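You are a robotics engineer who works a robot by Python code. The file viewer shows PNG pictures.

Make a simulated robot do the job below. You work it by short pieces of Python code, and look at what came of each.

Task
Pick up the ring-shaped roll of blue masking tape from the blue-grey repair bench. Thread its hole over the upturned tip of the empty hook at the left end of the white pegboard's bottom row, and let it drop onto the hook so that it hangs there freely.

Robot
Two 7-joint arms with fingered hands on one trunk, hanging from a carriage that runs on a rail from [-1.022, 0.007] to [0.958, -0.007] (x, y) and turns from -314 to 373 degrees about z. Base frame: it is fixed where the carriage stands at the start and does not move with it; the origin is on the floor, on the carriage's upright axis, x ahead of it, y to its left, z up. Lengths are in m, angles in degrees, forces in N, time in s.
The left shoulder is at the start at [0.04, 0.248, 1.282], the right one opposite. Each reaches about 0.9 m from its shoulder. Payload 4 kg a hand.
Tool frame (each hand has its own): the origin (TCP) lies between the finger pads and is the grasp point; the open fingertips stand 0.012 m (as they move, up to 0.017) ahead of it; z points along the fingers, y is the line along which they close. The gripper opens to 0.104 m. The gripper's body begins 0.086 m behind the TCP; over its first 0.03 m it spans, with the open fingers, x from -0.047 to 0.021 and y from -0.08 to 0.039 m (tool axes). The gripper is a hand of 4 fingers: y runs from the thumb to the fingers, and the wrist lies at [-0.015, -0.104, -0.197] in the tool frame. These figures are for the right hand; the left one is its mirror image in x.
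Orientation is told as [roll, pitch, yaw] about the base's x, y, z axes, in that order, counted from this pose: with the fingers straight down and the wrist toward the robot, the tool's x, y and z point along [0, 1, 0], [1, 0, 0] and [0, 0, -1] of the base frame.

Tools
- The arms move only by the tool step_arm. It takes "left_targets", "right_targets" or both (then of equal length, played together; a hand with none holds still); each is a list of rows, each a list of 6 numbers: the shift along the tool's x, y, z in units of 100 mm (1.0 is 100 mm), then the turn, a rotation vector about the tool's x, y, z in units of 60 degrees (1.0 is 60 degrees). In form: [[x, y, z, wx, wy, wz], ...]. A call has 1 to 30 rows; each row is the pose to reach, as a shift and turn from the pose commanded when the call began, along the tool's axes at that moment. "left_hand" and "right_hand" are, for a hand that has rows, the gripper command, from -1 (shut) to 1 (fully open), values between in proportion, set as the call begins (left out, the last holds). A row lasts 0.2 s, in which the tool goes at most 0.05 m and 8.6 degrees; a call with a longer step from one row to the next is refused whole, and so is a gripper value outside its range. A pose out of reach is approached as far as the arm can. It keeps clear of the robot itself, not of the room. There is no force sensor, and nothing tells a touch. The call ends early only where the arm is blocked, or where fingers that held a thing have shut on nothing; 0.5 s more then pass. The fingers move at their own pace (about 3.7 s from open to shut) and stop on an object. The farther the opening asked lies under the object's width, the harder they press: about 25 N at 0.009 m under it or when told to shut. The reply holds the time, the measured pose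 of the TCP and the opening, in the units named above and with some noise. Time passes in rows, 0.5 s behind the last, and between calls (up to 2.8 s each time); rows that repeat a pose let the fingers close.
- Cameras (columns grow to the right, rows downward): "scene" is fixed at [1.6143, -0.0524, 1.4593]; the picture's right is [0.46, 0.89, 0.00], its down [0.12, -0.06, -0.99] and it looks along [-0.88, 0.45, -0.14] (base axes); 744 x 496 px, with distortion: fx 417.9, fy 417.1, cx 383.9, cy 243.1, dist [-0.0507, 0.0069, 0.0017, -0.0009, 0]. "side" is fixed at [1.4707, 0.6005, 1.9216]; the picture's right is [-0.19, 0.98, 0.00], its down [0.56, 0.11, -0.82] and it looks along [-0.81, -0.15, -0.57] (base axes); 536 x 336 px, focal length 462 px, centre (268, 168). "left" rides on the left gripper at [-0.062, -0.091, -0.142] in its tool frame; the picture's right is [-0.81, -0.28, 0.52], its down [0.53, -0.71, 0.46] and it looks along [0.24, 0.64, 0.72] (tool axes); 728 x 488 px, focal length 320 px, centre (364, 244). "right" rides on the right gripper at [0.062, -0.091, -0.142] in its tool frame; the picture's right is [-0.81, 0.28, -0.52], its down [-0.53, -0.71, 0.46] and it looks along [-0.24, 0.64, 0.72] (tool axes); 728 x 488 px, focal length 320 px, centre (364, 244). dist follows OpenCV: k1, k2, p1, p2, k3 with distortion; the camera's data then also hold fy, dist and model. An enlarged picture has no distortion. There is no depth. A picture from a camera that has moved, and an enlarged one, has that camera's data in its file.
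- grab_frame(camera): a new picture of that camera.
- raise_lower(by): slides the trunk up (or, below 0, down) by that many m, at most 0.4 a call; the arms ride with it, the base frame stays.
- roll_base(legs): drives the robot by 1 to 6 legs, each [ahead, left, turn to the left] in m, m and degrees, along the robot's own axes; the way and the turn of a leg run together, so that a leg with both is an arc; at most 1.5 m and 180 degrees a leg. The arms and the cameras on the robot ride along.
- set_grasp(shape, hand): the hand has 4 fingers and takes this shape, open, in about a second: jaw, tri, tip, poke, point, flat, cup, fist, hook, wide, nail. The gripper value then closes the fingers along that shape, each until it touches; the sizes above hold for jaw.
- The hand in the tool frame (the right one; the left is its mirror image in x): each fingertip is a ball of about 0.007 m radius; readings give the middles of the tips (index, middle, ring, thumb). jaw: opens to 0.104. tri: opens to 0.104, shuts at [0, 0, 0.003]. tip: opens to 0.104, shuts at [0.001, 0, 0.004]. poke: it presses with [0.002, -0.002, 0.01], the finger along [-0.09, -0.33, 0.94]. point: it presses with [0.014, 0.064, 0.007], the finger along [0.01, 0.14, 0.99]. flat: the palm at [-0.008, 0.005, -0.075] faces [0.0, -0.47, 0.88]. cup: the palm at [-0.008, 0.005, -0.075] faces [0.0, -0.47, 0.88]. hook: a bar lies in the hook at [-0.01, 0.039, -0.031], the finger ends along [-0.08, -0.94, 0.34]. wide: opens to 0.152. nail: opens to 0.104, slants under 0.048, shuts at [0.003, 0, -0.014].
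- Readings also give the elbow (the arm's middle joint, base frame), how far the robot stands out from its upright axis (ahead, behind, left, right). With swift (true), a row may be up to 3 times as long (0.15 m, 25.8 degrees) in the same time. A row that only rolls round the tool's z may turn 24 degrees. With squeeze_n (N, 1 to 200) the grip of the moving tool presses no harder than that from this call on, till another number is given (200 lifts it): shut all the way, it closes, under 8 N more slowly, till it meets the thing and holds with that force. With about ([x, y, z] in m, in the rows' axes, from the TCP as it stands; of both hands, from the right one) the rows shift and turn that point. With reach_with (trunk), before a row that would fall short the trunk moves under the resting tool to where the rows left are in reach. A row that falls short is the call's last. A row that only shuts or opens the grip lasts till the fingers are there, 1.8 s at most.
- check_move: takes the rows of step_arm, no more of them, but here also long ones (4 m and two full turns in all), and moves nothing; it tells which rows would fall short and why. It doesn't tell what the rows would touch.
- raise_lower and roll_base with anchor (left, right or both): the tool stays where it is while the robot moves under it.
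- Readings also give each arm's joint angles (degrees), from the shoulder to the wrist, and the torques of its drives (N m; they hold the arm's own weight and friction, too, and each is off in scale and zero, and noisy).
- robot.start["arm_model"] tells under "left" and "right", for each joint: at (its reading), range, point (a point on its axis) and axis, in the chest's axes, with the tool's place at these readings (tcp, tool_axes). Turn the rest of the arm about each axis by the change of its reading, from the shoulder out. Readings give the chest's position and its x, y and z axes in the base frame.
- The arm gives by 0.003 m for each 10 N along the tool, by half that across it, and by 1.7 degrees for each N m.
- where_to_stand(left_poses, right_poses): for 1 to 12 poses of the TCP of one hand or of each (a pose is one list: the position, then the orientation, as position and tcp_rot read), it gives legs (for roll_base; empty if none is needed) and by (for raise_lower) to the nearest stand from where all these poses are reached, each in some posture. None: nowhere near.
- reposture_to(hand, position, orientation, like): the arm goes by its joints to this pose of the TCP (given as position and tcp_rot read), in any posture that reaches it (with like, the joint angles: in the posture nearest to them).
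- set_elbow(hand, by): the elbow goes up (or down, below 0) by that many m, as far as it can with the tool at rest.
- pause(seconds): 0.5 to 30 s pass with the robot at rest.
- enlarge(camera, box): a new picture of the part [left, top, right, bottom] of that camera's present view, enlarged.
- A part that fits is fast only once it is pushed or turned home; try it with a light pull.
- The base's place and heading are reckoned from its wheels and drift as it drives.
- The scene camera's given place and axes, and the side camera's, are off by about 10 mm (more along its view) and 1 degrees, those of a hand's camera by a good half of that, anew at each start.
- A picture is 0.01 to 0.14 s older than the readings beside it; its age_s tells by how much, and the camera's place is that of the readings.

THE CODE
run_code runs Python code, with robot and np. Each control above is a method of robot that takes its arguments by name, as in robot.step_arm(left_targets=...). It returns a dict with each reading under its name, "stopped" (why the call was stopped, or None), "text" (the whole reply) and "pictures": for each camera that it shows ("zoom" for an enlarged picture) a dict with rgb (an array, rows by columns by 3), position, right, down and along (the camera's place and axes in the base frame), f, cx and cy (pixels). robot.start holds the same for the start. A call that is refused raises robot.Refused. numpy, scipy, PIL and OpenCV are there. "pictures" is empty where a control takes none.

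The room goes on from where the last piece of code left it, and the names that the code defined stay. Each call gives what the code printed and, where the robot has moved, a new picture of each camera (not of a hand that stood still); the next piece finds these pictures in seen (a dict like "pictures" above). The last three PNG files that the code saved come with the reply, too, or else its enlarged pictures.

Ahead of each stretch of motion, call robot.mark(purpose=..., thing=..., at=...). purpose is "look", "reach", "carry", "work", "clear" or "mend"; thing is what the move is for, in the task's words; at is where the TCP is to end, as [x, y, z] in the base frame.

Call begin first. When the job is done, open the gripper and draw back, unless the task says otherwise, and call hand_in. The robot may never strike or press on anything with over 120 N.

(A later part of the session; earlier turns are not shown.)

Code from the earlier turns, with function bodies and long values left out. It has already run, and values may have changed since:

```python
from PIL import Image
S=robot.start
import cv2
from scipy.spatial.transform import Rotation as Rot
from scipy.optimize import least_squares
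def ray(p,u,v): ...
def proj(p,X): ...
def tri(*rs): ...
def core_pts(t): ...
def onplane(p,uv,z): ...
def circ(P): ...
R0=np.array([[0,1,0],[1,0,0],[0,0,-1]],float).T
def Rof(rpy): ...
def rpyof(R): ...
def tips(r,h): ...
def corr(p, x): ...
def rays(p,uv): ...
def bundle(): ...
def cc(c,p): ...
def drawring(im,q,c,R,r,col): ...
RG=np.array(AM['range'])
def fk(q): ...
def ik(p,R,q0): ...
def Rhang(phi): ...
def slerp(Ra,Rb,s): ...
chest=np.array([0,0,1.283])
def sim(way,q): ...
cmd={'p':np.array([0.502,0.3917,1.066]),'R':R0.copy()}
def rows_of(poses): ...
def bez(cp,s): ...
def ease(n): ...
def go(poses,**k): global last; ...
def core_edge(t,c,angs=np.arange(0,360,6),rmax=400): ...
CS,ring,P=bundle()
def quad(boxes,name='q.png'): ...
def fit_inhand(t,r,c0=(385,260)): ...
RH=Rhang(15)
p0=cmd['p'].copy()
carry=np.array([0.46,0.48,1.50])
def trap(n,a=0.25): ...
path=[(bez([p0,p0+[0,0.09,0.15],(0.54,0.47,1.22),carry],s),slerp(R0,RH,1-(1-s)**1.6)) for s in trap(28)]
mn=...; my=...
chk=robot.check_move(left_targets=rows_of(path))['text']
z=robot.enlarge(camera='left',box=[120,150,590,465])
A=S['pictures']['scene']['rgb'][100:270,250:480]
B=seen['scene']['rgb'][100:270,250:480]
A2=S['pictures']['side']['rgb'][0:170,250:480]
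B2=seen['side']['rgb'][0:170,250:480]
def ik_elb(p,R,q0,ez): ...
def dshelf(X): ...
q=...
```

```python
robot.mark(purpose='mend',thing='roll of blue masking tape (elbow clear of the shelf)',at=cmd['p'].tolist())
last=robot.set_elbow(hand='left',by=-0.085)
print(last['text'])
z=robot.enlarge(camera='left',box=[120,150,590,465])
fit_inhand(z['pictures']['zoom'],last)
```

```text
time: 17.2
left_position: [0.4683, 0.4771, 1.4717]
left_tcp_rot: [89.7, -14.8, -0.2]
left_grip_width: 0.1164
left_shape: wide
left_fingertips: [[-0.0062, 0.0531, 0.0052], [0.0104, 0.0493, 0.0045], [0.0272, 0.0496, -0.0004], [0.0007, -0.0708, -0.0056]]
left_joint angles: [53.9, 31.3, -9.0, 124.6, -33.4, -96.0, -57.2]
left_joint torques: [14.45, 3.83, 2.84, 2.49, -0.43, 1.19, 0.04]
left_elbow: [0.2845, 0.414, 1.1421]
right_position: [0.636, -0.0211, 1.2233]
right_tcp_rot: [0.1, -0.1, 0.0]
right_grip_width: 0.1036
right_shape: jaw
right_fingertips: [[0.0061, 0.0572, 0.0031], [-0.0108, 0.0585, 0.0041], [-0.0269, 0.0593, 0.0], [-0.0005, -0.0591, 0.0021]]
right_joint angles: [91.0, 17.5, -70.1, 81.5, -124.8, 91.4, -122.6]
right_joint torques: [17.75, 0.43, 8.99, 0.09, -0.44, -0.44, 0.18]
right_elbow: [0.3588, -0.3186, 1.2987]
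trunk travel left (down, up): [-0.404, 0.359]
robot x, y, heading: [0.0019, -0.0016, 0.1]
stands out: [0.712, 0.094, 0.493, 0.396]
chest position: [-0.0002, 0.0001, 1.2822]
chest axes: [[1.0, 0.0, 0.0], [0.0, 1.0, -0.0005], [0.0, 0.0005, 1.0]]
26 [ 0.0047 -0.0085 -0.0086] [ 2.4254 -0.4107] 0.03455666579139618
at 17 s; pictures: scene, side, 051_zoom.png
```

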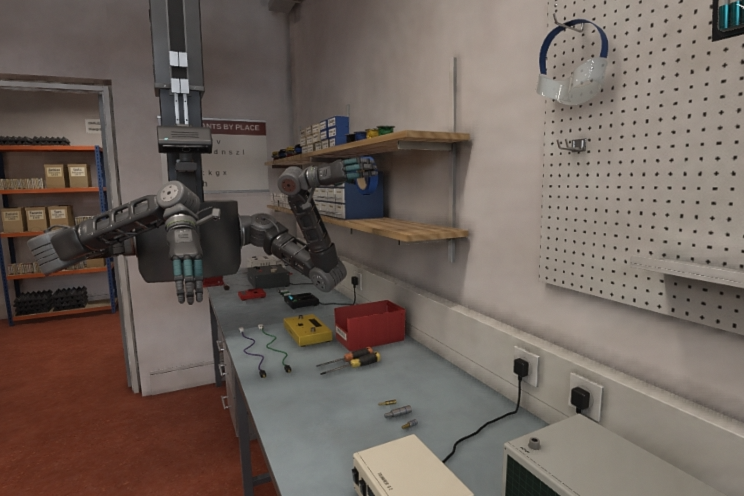

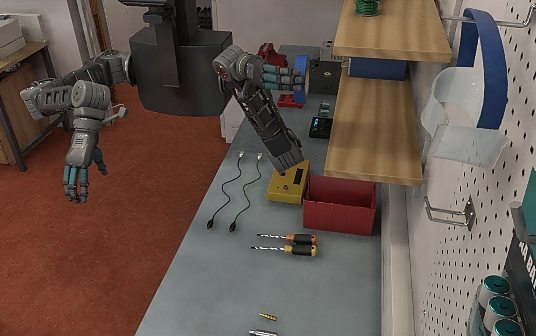

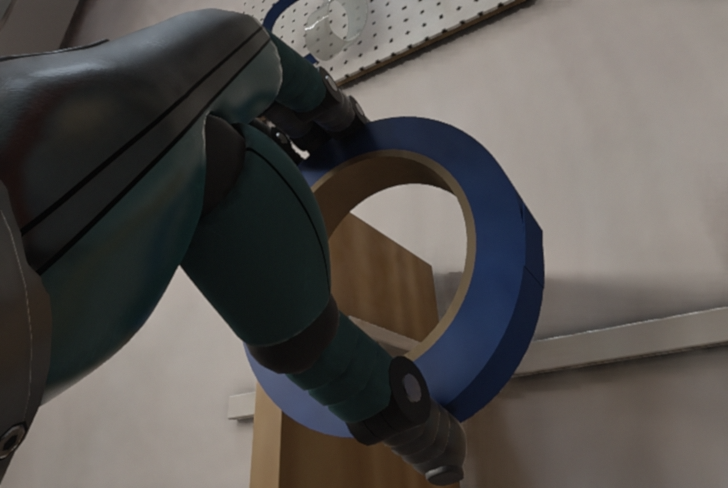

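```python
robot.mark(purpose='carry',thing='roll of blue masking tape',at=[0.98,0.742,1.495])
last=robot.roll_base(legs=[[0.63,0,0]])
print(last['text'])
cmd['p']=np.array(last['left_position']);cmd['R']=Rof(last['left_tcp_rot'])
c_=quad([('left',[120,150,590,465]),('left',[0,0,728,488])])
fit_inhand(c_[0],last)
```

```text
time: 20.9
left_position: [1.0832, 0.4761, 1.4724]
left_tcp_rot: [89.9, -14.8, 0.0]
left_grip_width: 0.1166
left_shape: wide
left_fingertips: [[-0.0057, 0.0526, 0.0048], [0.0104, 0.0493, 0.0045], [0.0272, 0.0496, -0.0004], [0.0007, -0.0708, -0.0056]]
left_joint angles: [54.0, 31.5, -9.2, 124.6, -33.4, -96.0, -57.1]
left_joint torques: [14.49, 2.93, 3.08, 2.33, -0.34, 1.1, 0.05]
left_elbow: [0.8999, 0.4117, 1.1432]
right_position: [1.2541, -0.0216, 1.2207]
right_tcp_rot: [0.0, 0.1, 0.3]
right_grip_width: 0.1036
right_shape: jaw
right_fingertips: [[0.0061, 0.0572, 0.0031], [-0.0108, 0.0585, 0.0041], [-0.0269, 0.0593, 0.0], [-0.0005, -0.0591, 0.0021]]
right_joint angles: [91.0, 17.5, -70.1, 81.5, -124.8, 91.4, -122.6]
right_joint torques: [18.47, 0.76, 9.21, -0.13, -0.44, -0.37, 0.15]
right_elbow: [0.9796, -0.3241, 1.299]
trunk travel left (down, up): [-0.405, 0.358]
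robot x, y, heading: [0.617, -0.0057, 0.3]
stands out: [0.712, 0.094, 0.493, 0.396]
chest position: [0.6191, -0.0045, 1.2835]
chest axes: [[1.0, 0.0045, 0.0001], [-0.0045, 1.0, 0.0], [-0.0001, 0.0, 1.0]]
35 [ 0.0038 -0.0077 -0.0095] [ 1.7986 -0.5048] 0.03186752034385613
at 21 s; pictures: scene, right, left, side, q.png
```

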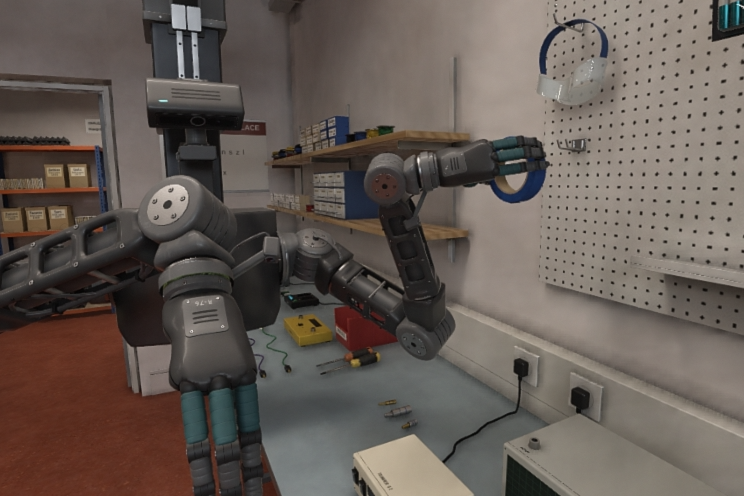

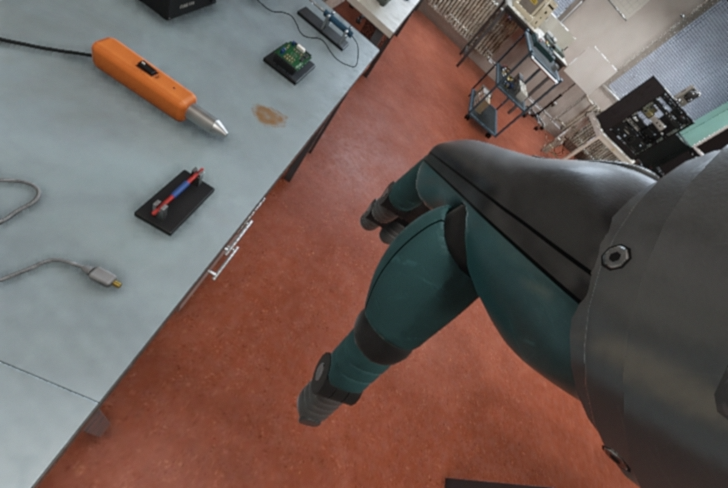

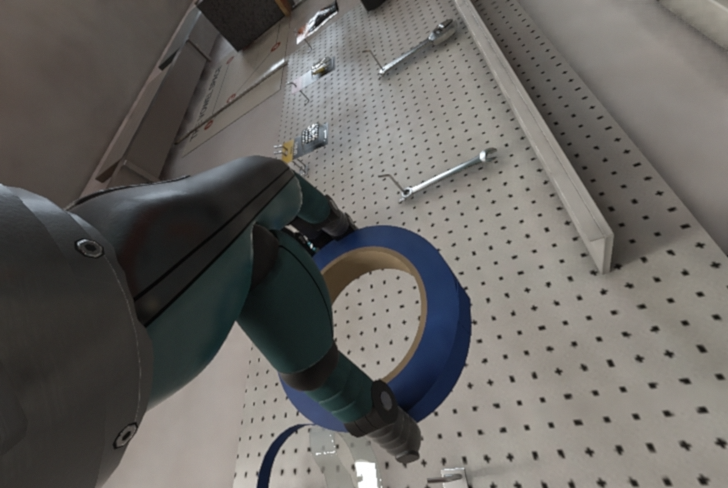

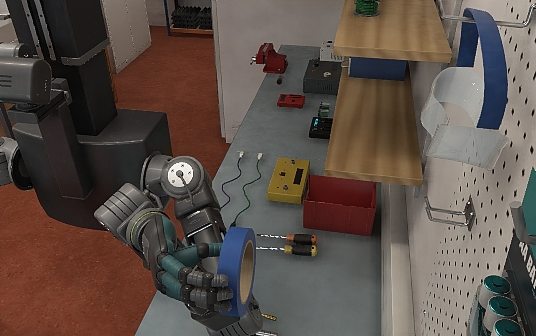

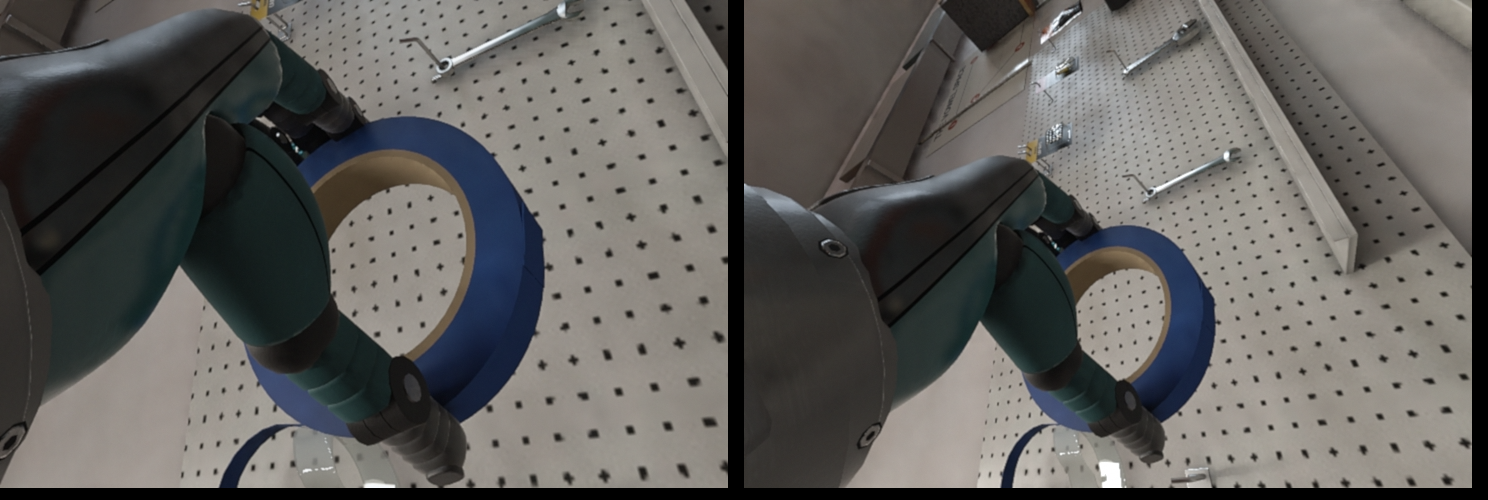

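```python
CH=np.array([0.004,-0.008,0.0035])
def ringpose(r):
    R=Rof(r['left_tcp_rot']);return np.array(r['left_position'])+R@CH,R
def overlay(ts,c,R,name='ov.png'):
    W=Image.new('RGB',(1488,500))
    for i,(cn,t) in enumerate(ts):
        im=t['rgb'].copy();q=cc(cn,t)
        for dz in (-0.0125,0.0125):
            for r in (0.038,0.0555): drawring(im,q,c+R[:,2]*dz,R,r,(255,255,0) if dz<0 else (255,0,0))
        W.paste(Image.fromarray(im),(i*744,0))
    W.save(name)
d1=robot.enlarge(camera='scene',box=[465,125,600,215])['pictures']['zoom']
d2=robot.enlarge(camera='side',box=[150,218,320,325])['pictures']['zoom']
overlay([('scene',d1),('side',d2)],*ringpose(last))
d3=robot.enlarge(camera='left',box=[400,428,490,488])['pictures']['zoom']
im=d3['rgb'].copy()
for n_ in ('tipR','bendR','baseR','plateTR','plateBR'):
    u,v=proj(cc('left',d3),P[n_])[0];print(n_,u,v);cv2.circle(im,(int(u),int(v)),3,(0,255,0),-1)
Image.fromarray(im).save('hk.png')
```

```text
tipR 196.10193014574344 457.3560969839575
bendR 350.39710069125664 445.818178445925
baseR 463.15528109701285 408.75332308328166
plateTR 315.7684717002954 368.1368354966721
plateBR 499.6863069122813 357.74950668795555
at 21 s; pictures: ov.png, hk.png
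```

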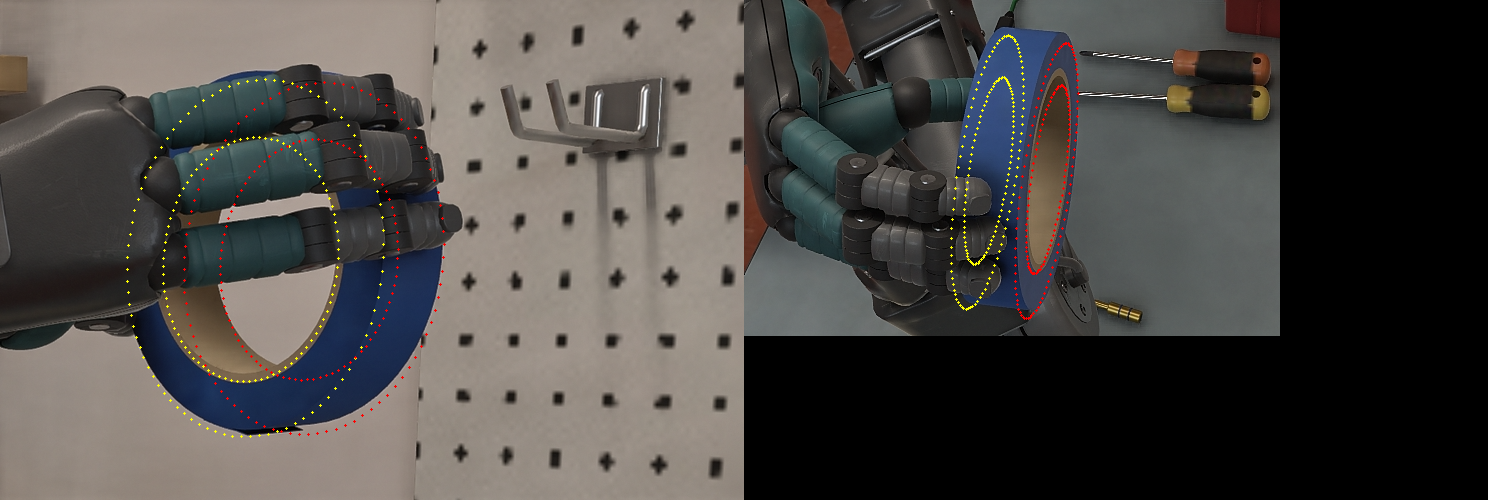

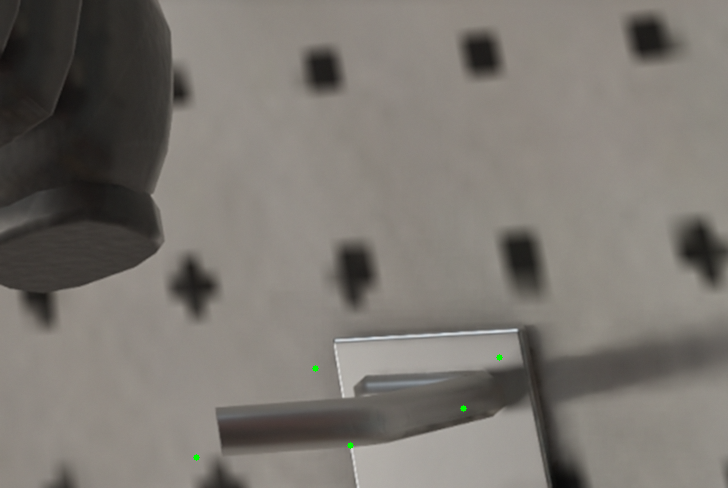

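```python
def tcp_for(c): return np.array(c)-RH@CH
pre=tcp_for((0.977,0.672,1.527));p0=cmd['p'].copy();Ra=cmd['R'].copy()
path=[(bez([p0,p0+[-0.05,0.05,0.025],pre+[0,-0.07,0],pre],s),slerp(Ra,RH,s)) for s in trap(13,0.35)]
chk=robot.check_move(left_targets=rows_of(path))['text'];print(pre,chk)
assert chk.startswith('every row')
robot.mark(purpose='carry',thing='roll of blue masking tape',at=tcp_for((0.977,0.741,1.494)).tolist())
go(path)
d1=robot.enlarge(camera='scene',box=[480,105,615,195])['pictures']['zoom']
d2=robot.enlarge(camera='side',box=[330,155,500,262])['pictures']['zoom']
OFF=np.array([-0.003,0,0.003])
c,R=ringpose(last);overlay([('scene',d1),('side',d2)],c+OFF,R)
d3=robot.enlarge(camera='left',box=[120,150,590,465])['pictures']['zoom']
fit_inhand(d3,last)
im=d3['rgb'].copy()
for n_ in ('tipR','tipL','bendR','bendL','baseR','plateTR','plateBR'):
    u,v=proj(cc('left',d3),P[n_]-OFF)[0];cv2.circle(im,(int(u),int(v)),2,(0,255,0),-1)
Image.fromarray(im).save('hk.png')
```

```text
[0.9858 0.6685 1.5252] every row is in reach
left fingertips at the last pose, as now bent (base frame): [[1.039, 0.673, 1.533], [1.03, 0.673, 1.549], [1.027, 0.668, 1.564], [0.917, 0.663, 1.507]]
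None
{'time': 23.8, 'left_position': [0.9868, 0.6689, 1.5244], 'left_tcp_rot': [89.9, -14.8, 0.0], 'left_grip_width': 0.1161, 'left_shape': 'wide', 'left_fingertips': [[-0.0062, 0.0518, 0.0046], [0.0099, 0.0503, 0.0053], [0.0272, 0.0496, -0.0004], [0.0007, -0.0708, -0.0056]], 'left_joint angles': [50.9, 43.5, 24.2, 119.6, -6.0, -84.0, -73.8], 'left_joint torques': [11.5, 7.33, 0.59, 2.53, 0.03, 1.2, 0.03], 'left_elbow': [0.8492, 0.4785, 1.1602], "left joints allow a turn about the tool's z of": [50.0, -70.0], 'chest position': [0.6194, -0.0044, 1.2835]}
35 [ 0.0048 -0.0073 -0.0086] [ 1.4983 -0.1814] 0.03616190927679129
at 24 s; pictures: scene, left, side, ov.png, hk.png
```

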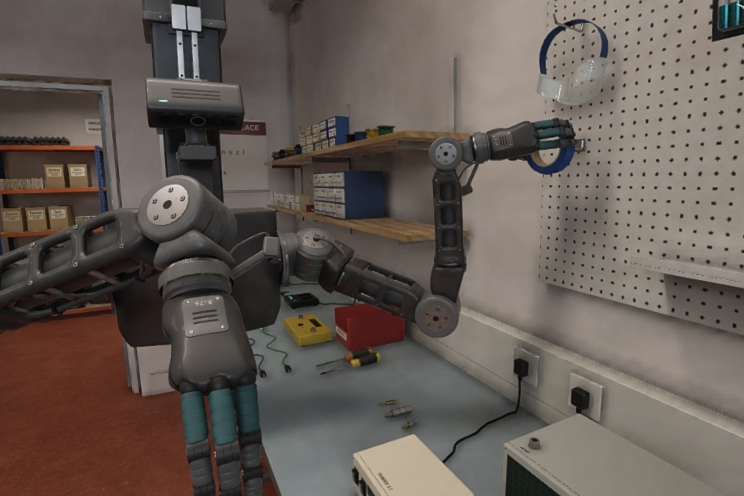

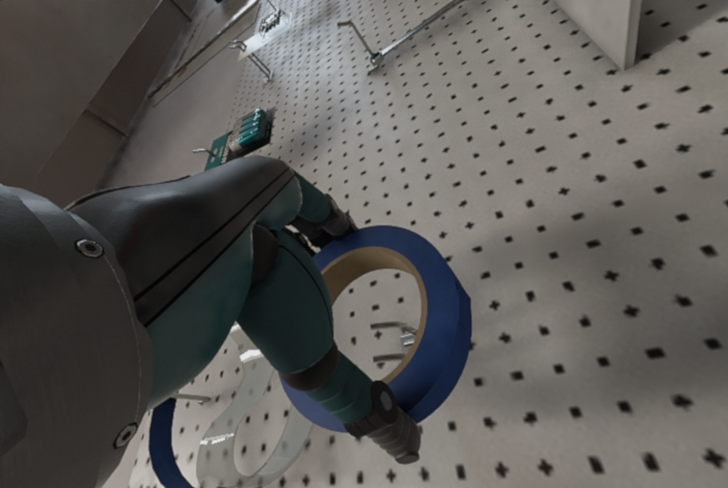

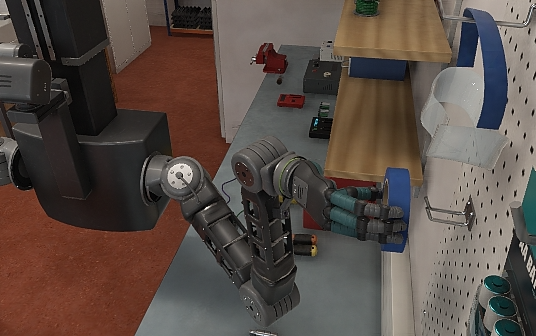

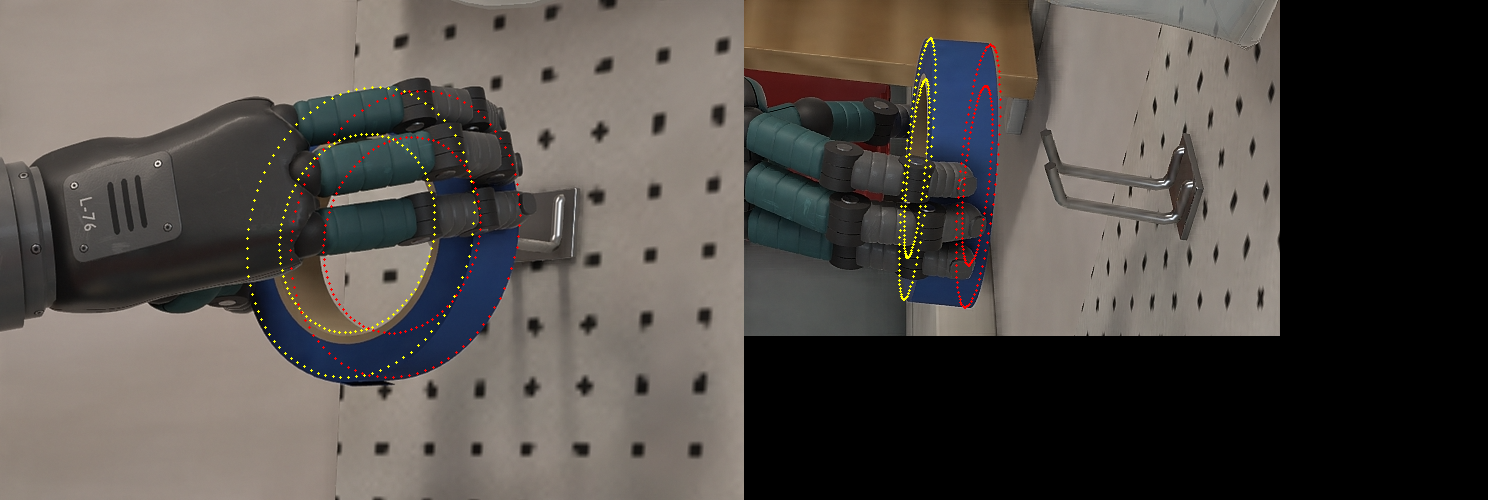

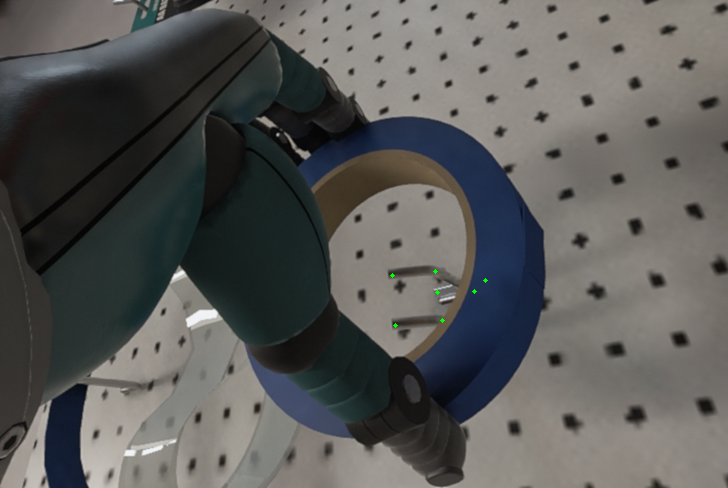

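```python
p0=cmd['p'].copy();pin=tcp_for((0.977,0.741,1.527));pend=tcp_for((0.977,0.741,1.499))
pts=[p0+(pin+[0,-0.008,0]-p0)*s for s in np.linspace(0,1,40)]+[bez([pin+[0,-0.008,0],pin,pin+[0,0,-0.010]],s) for s in np.linspace(0,1,15)[1:]]+[pin+[0,0,-0.010]+(pend-pin+[0,0,0.010])*s for s in np.linspace(0,1,15)[1:]]
pts=np.array(pts);L=np.r_[0,np.cumsum(np.linalg.norm(np.diff(pts,axis=0),axis=1))]
path=[(np.array([np.interp(s*L[-1],L,pts[:,k]) for k in range(3)]),RH) for s in trap(14,0.3)]
robot.mark(purpose='carry',thing='roll of blue masking tape onto the empty hook',at=pend.tolist())
go(path)
e_=quad([('scene',[510,115,645,205]),('side',[380,170,520,258]),('left',[120,150,590,465])])
fit_inhand(e_[2],last)
c,R=ringpose(last);print(c);overlay([('scene',e_[0]),('side',e_[1])],c+[-0.004,0,0.0005],R)
```

```text
None
{'time': 26.8, 'left_position': [0.9874, 0.7372, 1.4976], 'left_tcp_rot': [89.9, -14.8, 0.0], 'left_grip_width': 0.1129, 'left_shape': 'wide', 'left_fingertips': [[-0.0063, 0.0525, 0.0037], [0.0108, 0.0512, 0.0048], [0.0272, 0.0496, -0.0004], [-0.0001, -0.0685, -0.0053]], 'left_joint angles': [45.6, 42.3, 34.1, 113.4, -1.5, -73.4, -78.4], 'left_joint torques': [10.94, 8.97, -0.16, 4.0, 0.0, 1.12, 0.1], 'left_elbow': [0.8354, 0.4772, 1.1392], "left joints allow a turn about the tool's z of": [80.0, -320.0], 'chest position': [0.6194, -0.0046, 1.2834]}
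35 [ 0.0049 -0.0062 -0.0084] [-0.4029 -0.1195] 0.034266530323873064
[0.9786 0.7407 1.4994]
at 27 s; pictures: scene, left, side, q.png, ov.png
```

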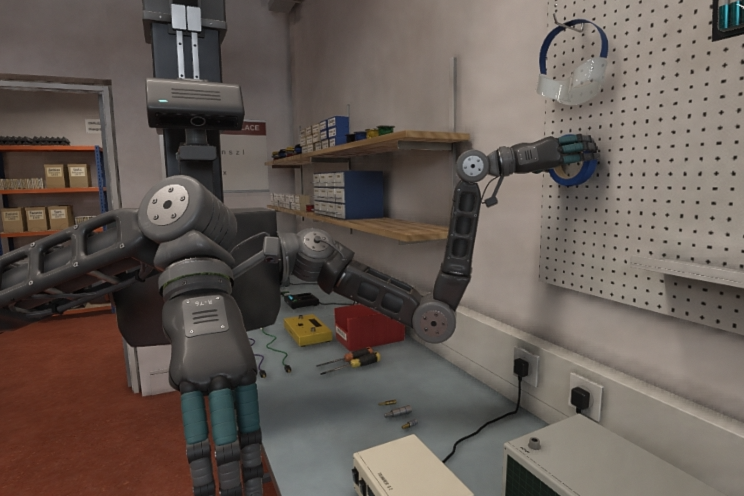

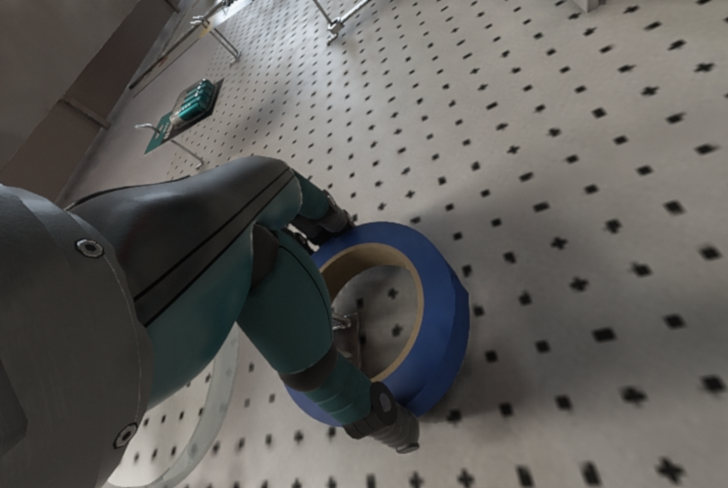

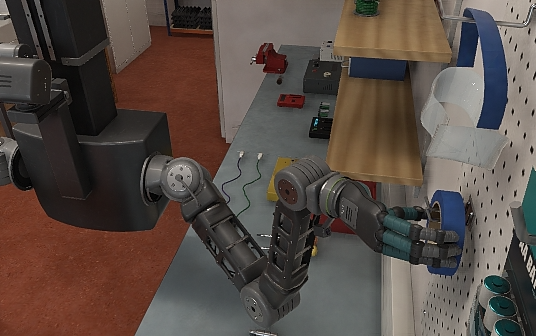

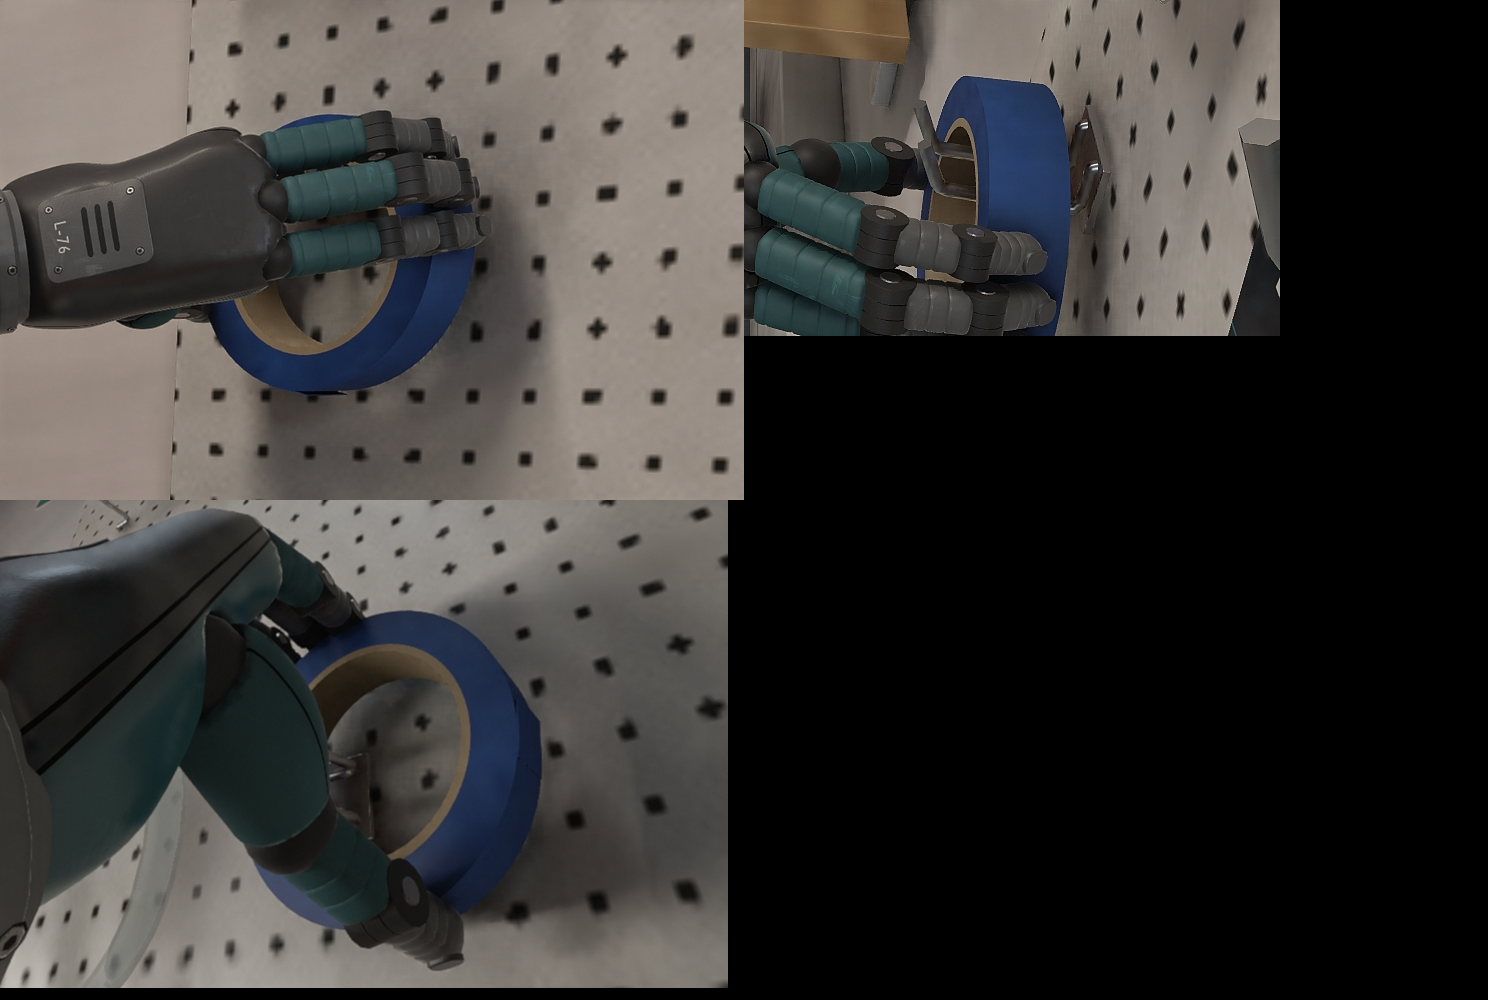

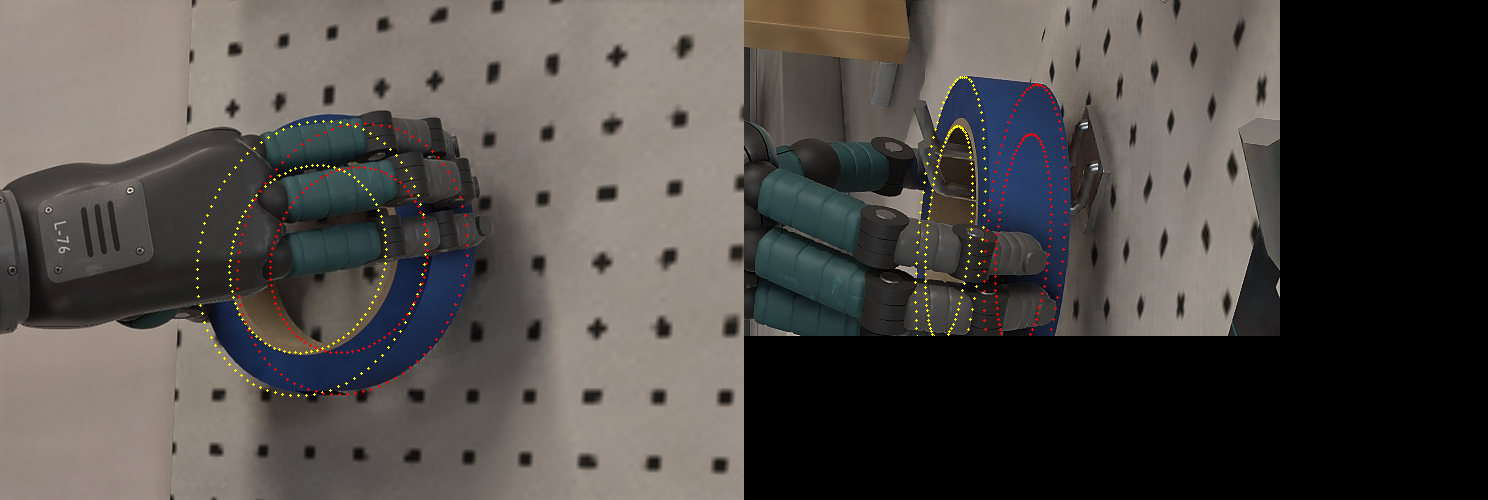

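```python
out=cmd['p']+[0.0,-0.17,0.0]
robot.mark(purpose='clear',thing='roll of blue masking tape',at=out.tolist())
go([(cmd['p'].copy(),RH)],left_hand=1.0)
e_=quad([('scene',[510,115,645,205]),('side',[370,180,530,280]),('left',[120,150,590,465])])
fit_inhand(e_[2],last)
```

```text
None
{'time': 28.2, 'left_position': [0.9874, 0.7372, 1.4976], 'left_tcp_rot': [89.9, -14.8, 0.1], 'left_grip_width': 0.1522, 'left_shape': 'wide', 'left_fingertips': [[-0.0062, 0.0822, -0.0147], [0.0111, 0.0832, -0.0127], [0.028, 0.0827, -0.0169], [0.0005, -0.0836, -0.0141]], 'left_joint angles': [45.5, 42.3, 34.1, 113.4, -1.5, -73.4, -78.4], 'left_joint torques': [10.73, 8.88, -0.13, 3.51, 0.09, 0.97, 0.13], 'left_elbow': [0.8354, 0.4772, 1.1392], "left joints allow a turn about the tool's z of": [80.0, -320.0], 'chest position': [0.6194, -0.0044, 1.2834]}
35 [-0.0016 -0.01   -0.0026] [-2.0857 -0.9177] 0.04266118706118375
at 28 s; pictures: scene, left, side, q.png
```

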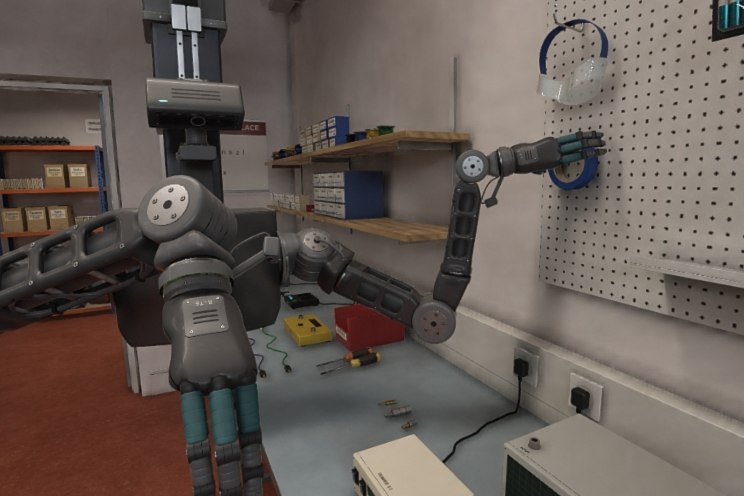

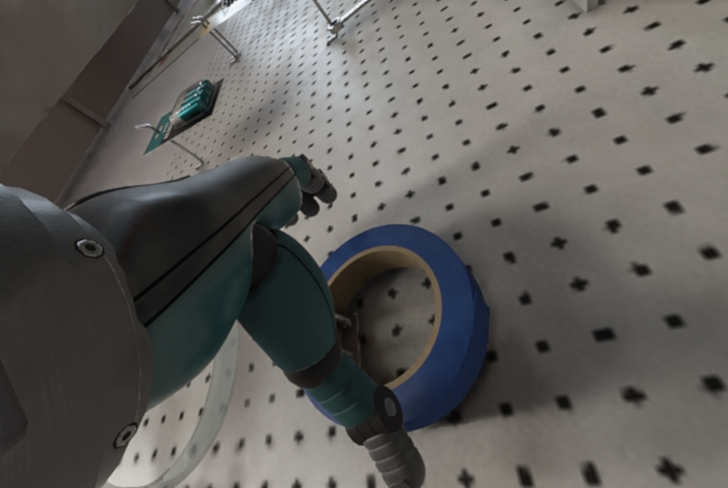

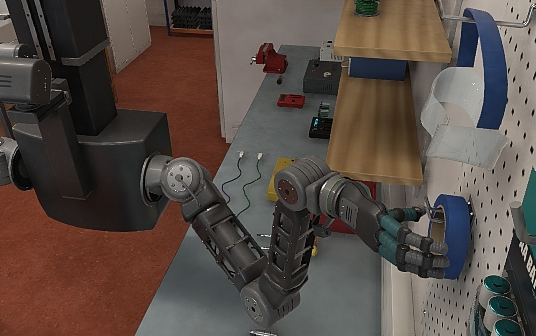

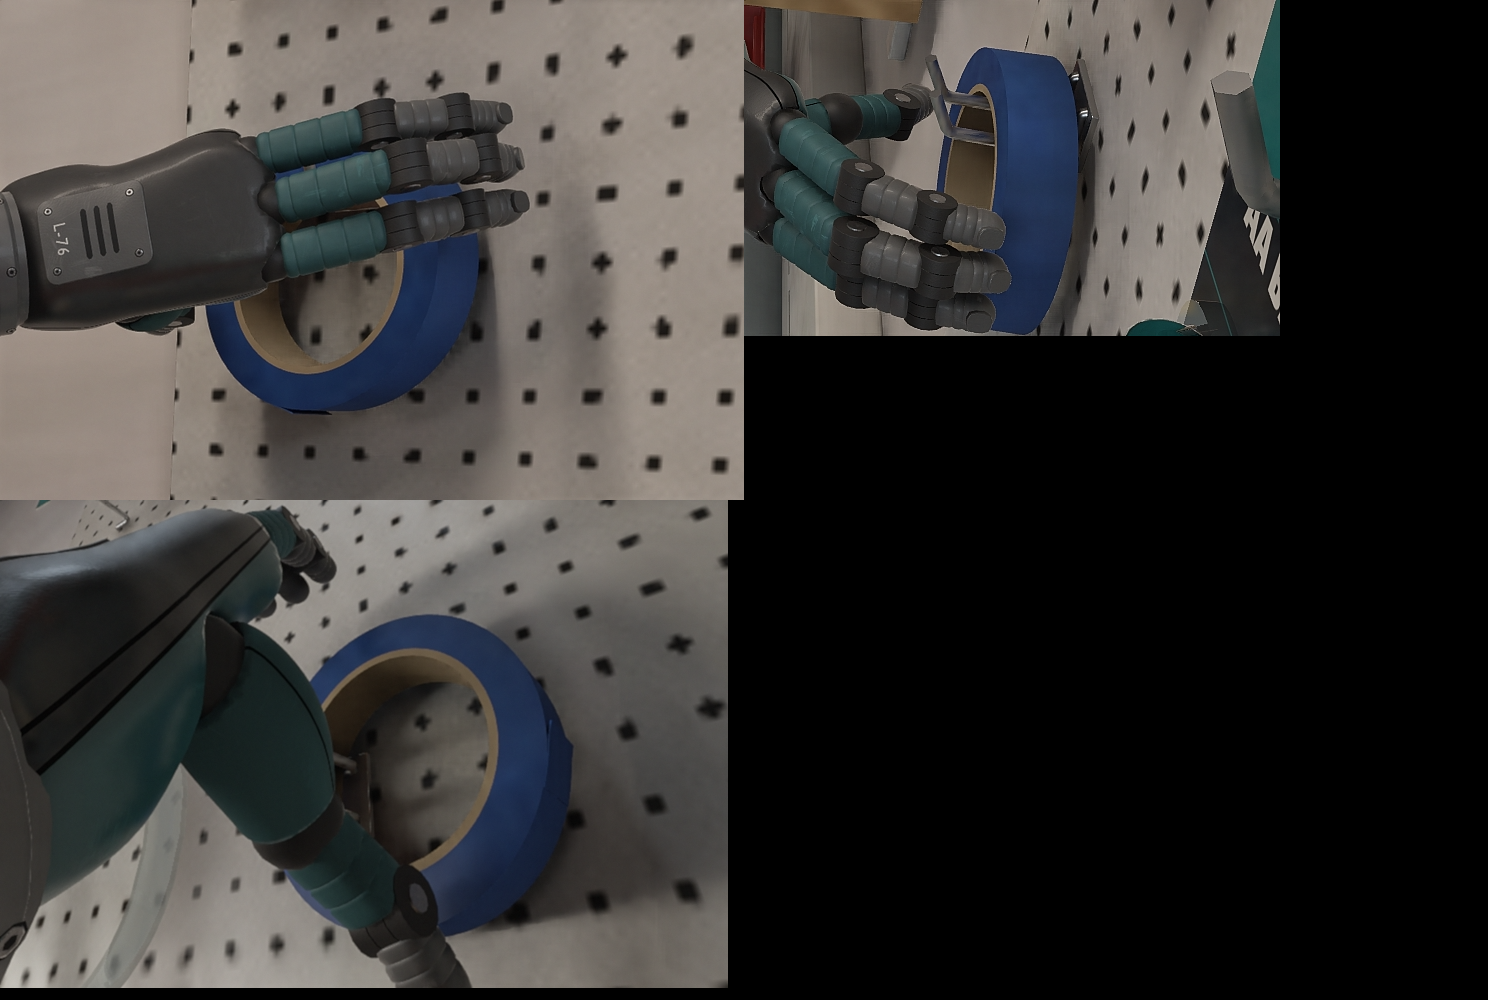

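```python
p0=cmd['p'].copy()
path=[(p0+(out-p0)*s,RH) for s in trap(10,0.4)]
chk=robot.check_move(left_targets=rows_of(path))['text'];print(chk)
assert chk.startswith('every row')
robot.mark(purpose='clear',thing='roll of blue masking tape',at=out.tolist())
go(path)
e_=quad([('scene',[510,115,645,205]),('side',[370,180,530,280]),('scene',[230,280,560,496]),('scene',[400,0,744,230])])
```

```text
every row is in reach
left fingertips at the last pose, as now bent (base frame): [[1.067, 0.553, 1.513], [1.064, 0.554, 1.53], [1.059, 0.55, 1.546], [0.906, 0.552, 1.476]]
None
{'time': 30.7, 'left_position': [0.9855, 0.5673, 1.4973], 'left_tcp_rot': [89.9, -14.8, 0.1], 'left_grip_width': 0.1522, 'left_shape': 'wide', 'left_fingertips': [[-0.006, 0.0821, -0.0149], [0.0111, 0.0832, -0.0127], [0.028, 0.0827, -0.0169], [-0.0006, -0.0825, -0.0152]], 'left_joint angles': [49.3, 38.2, 13.9, 133.0, -16.5, -95.5, -69.6], 'left_joint torques': [10.9, 4.75, 1.23, 1.21, -0.15, 0.86, 0.16], 'left_elbow': [0.8687, 0.453, 1.1412], "left joints allow a turn about the tool's z of": [30.0, -240.0], 'chest position': [0.6194, -0.0044, 1.2832]}
at 31 s; pictures: scene, left, side, q.png
```

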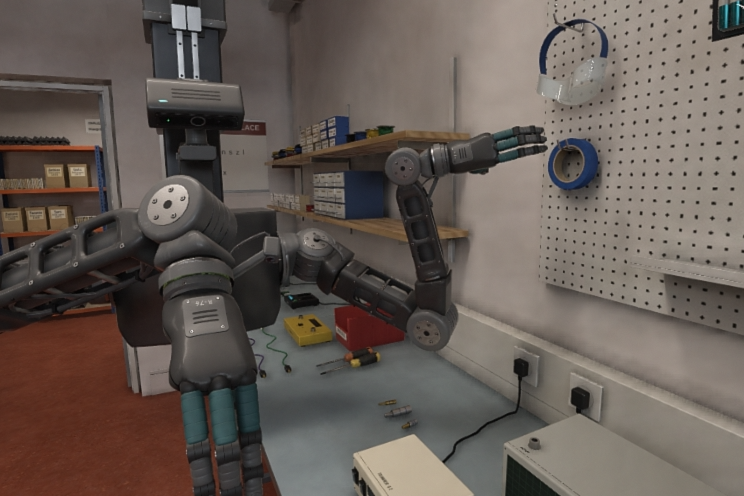

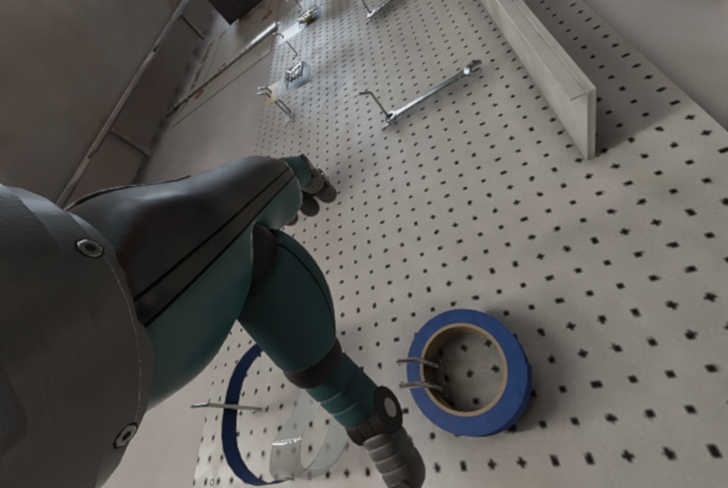

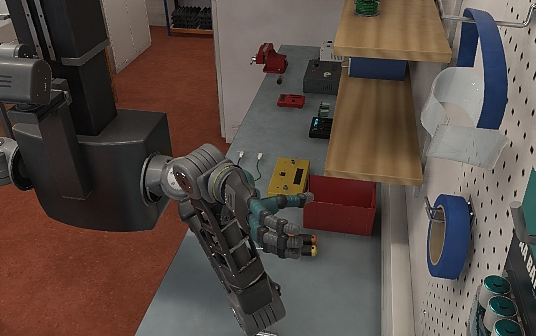

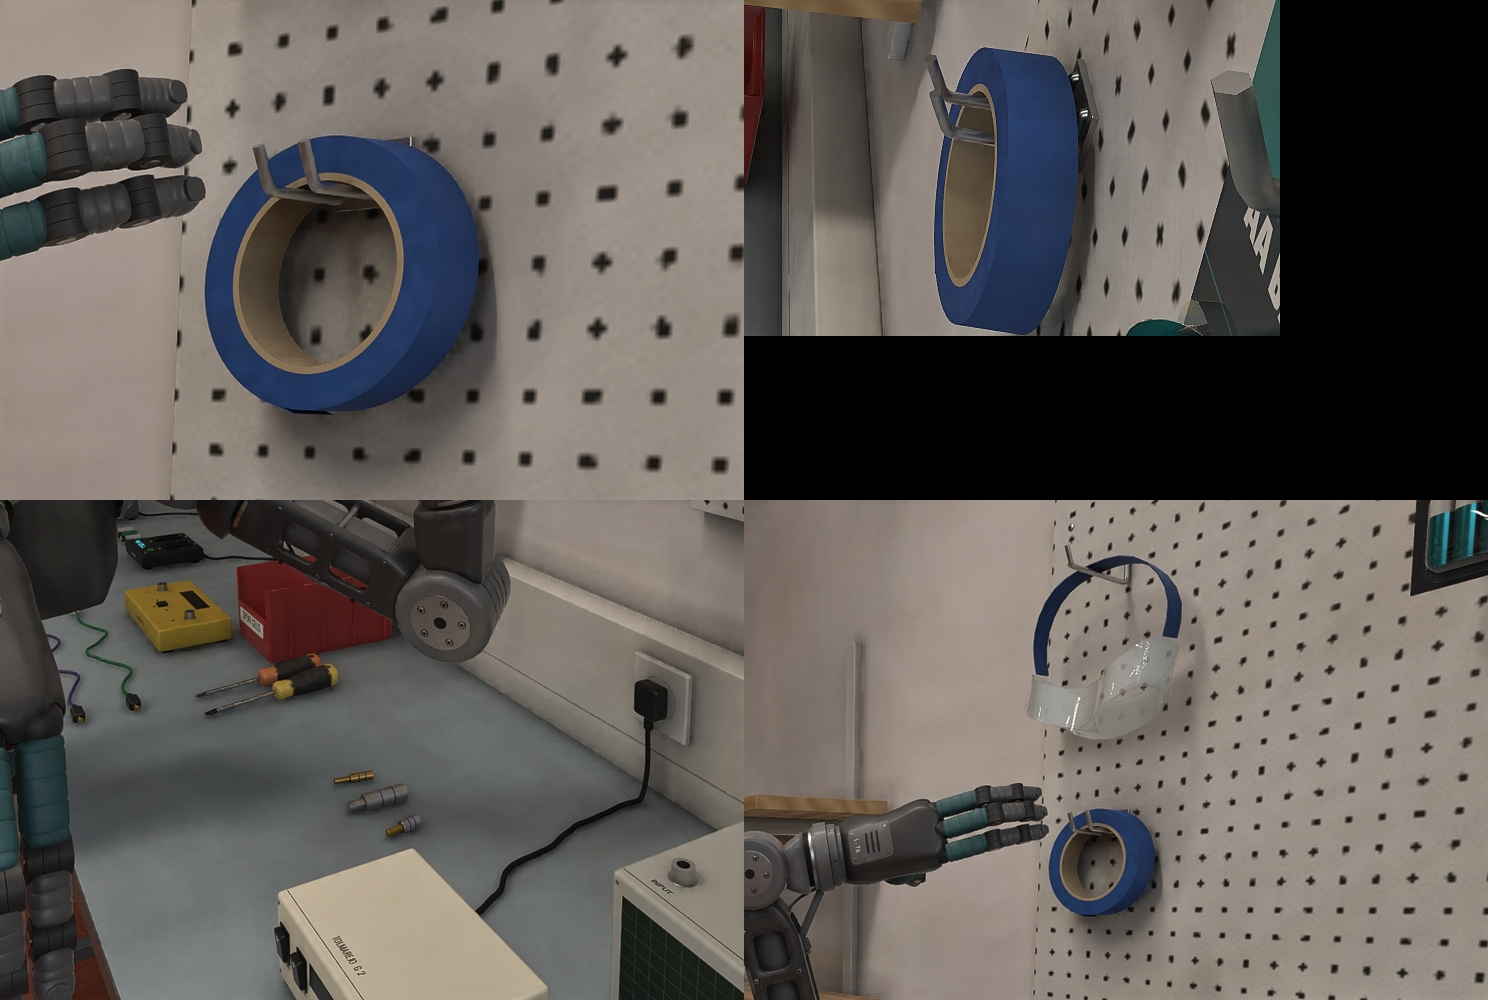

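Request:
hand_in()

```text
Handed in.
```

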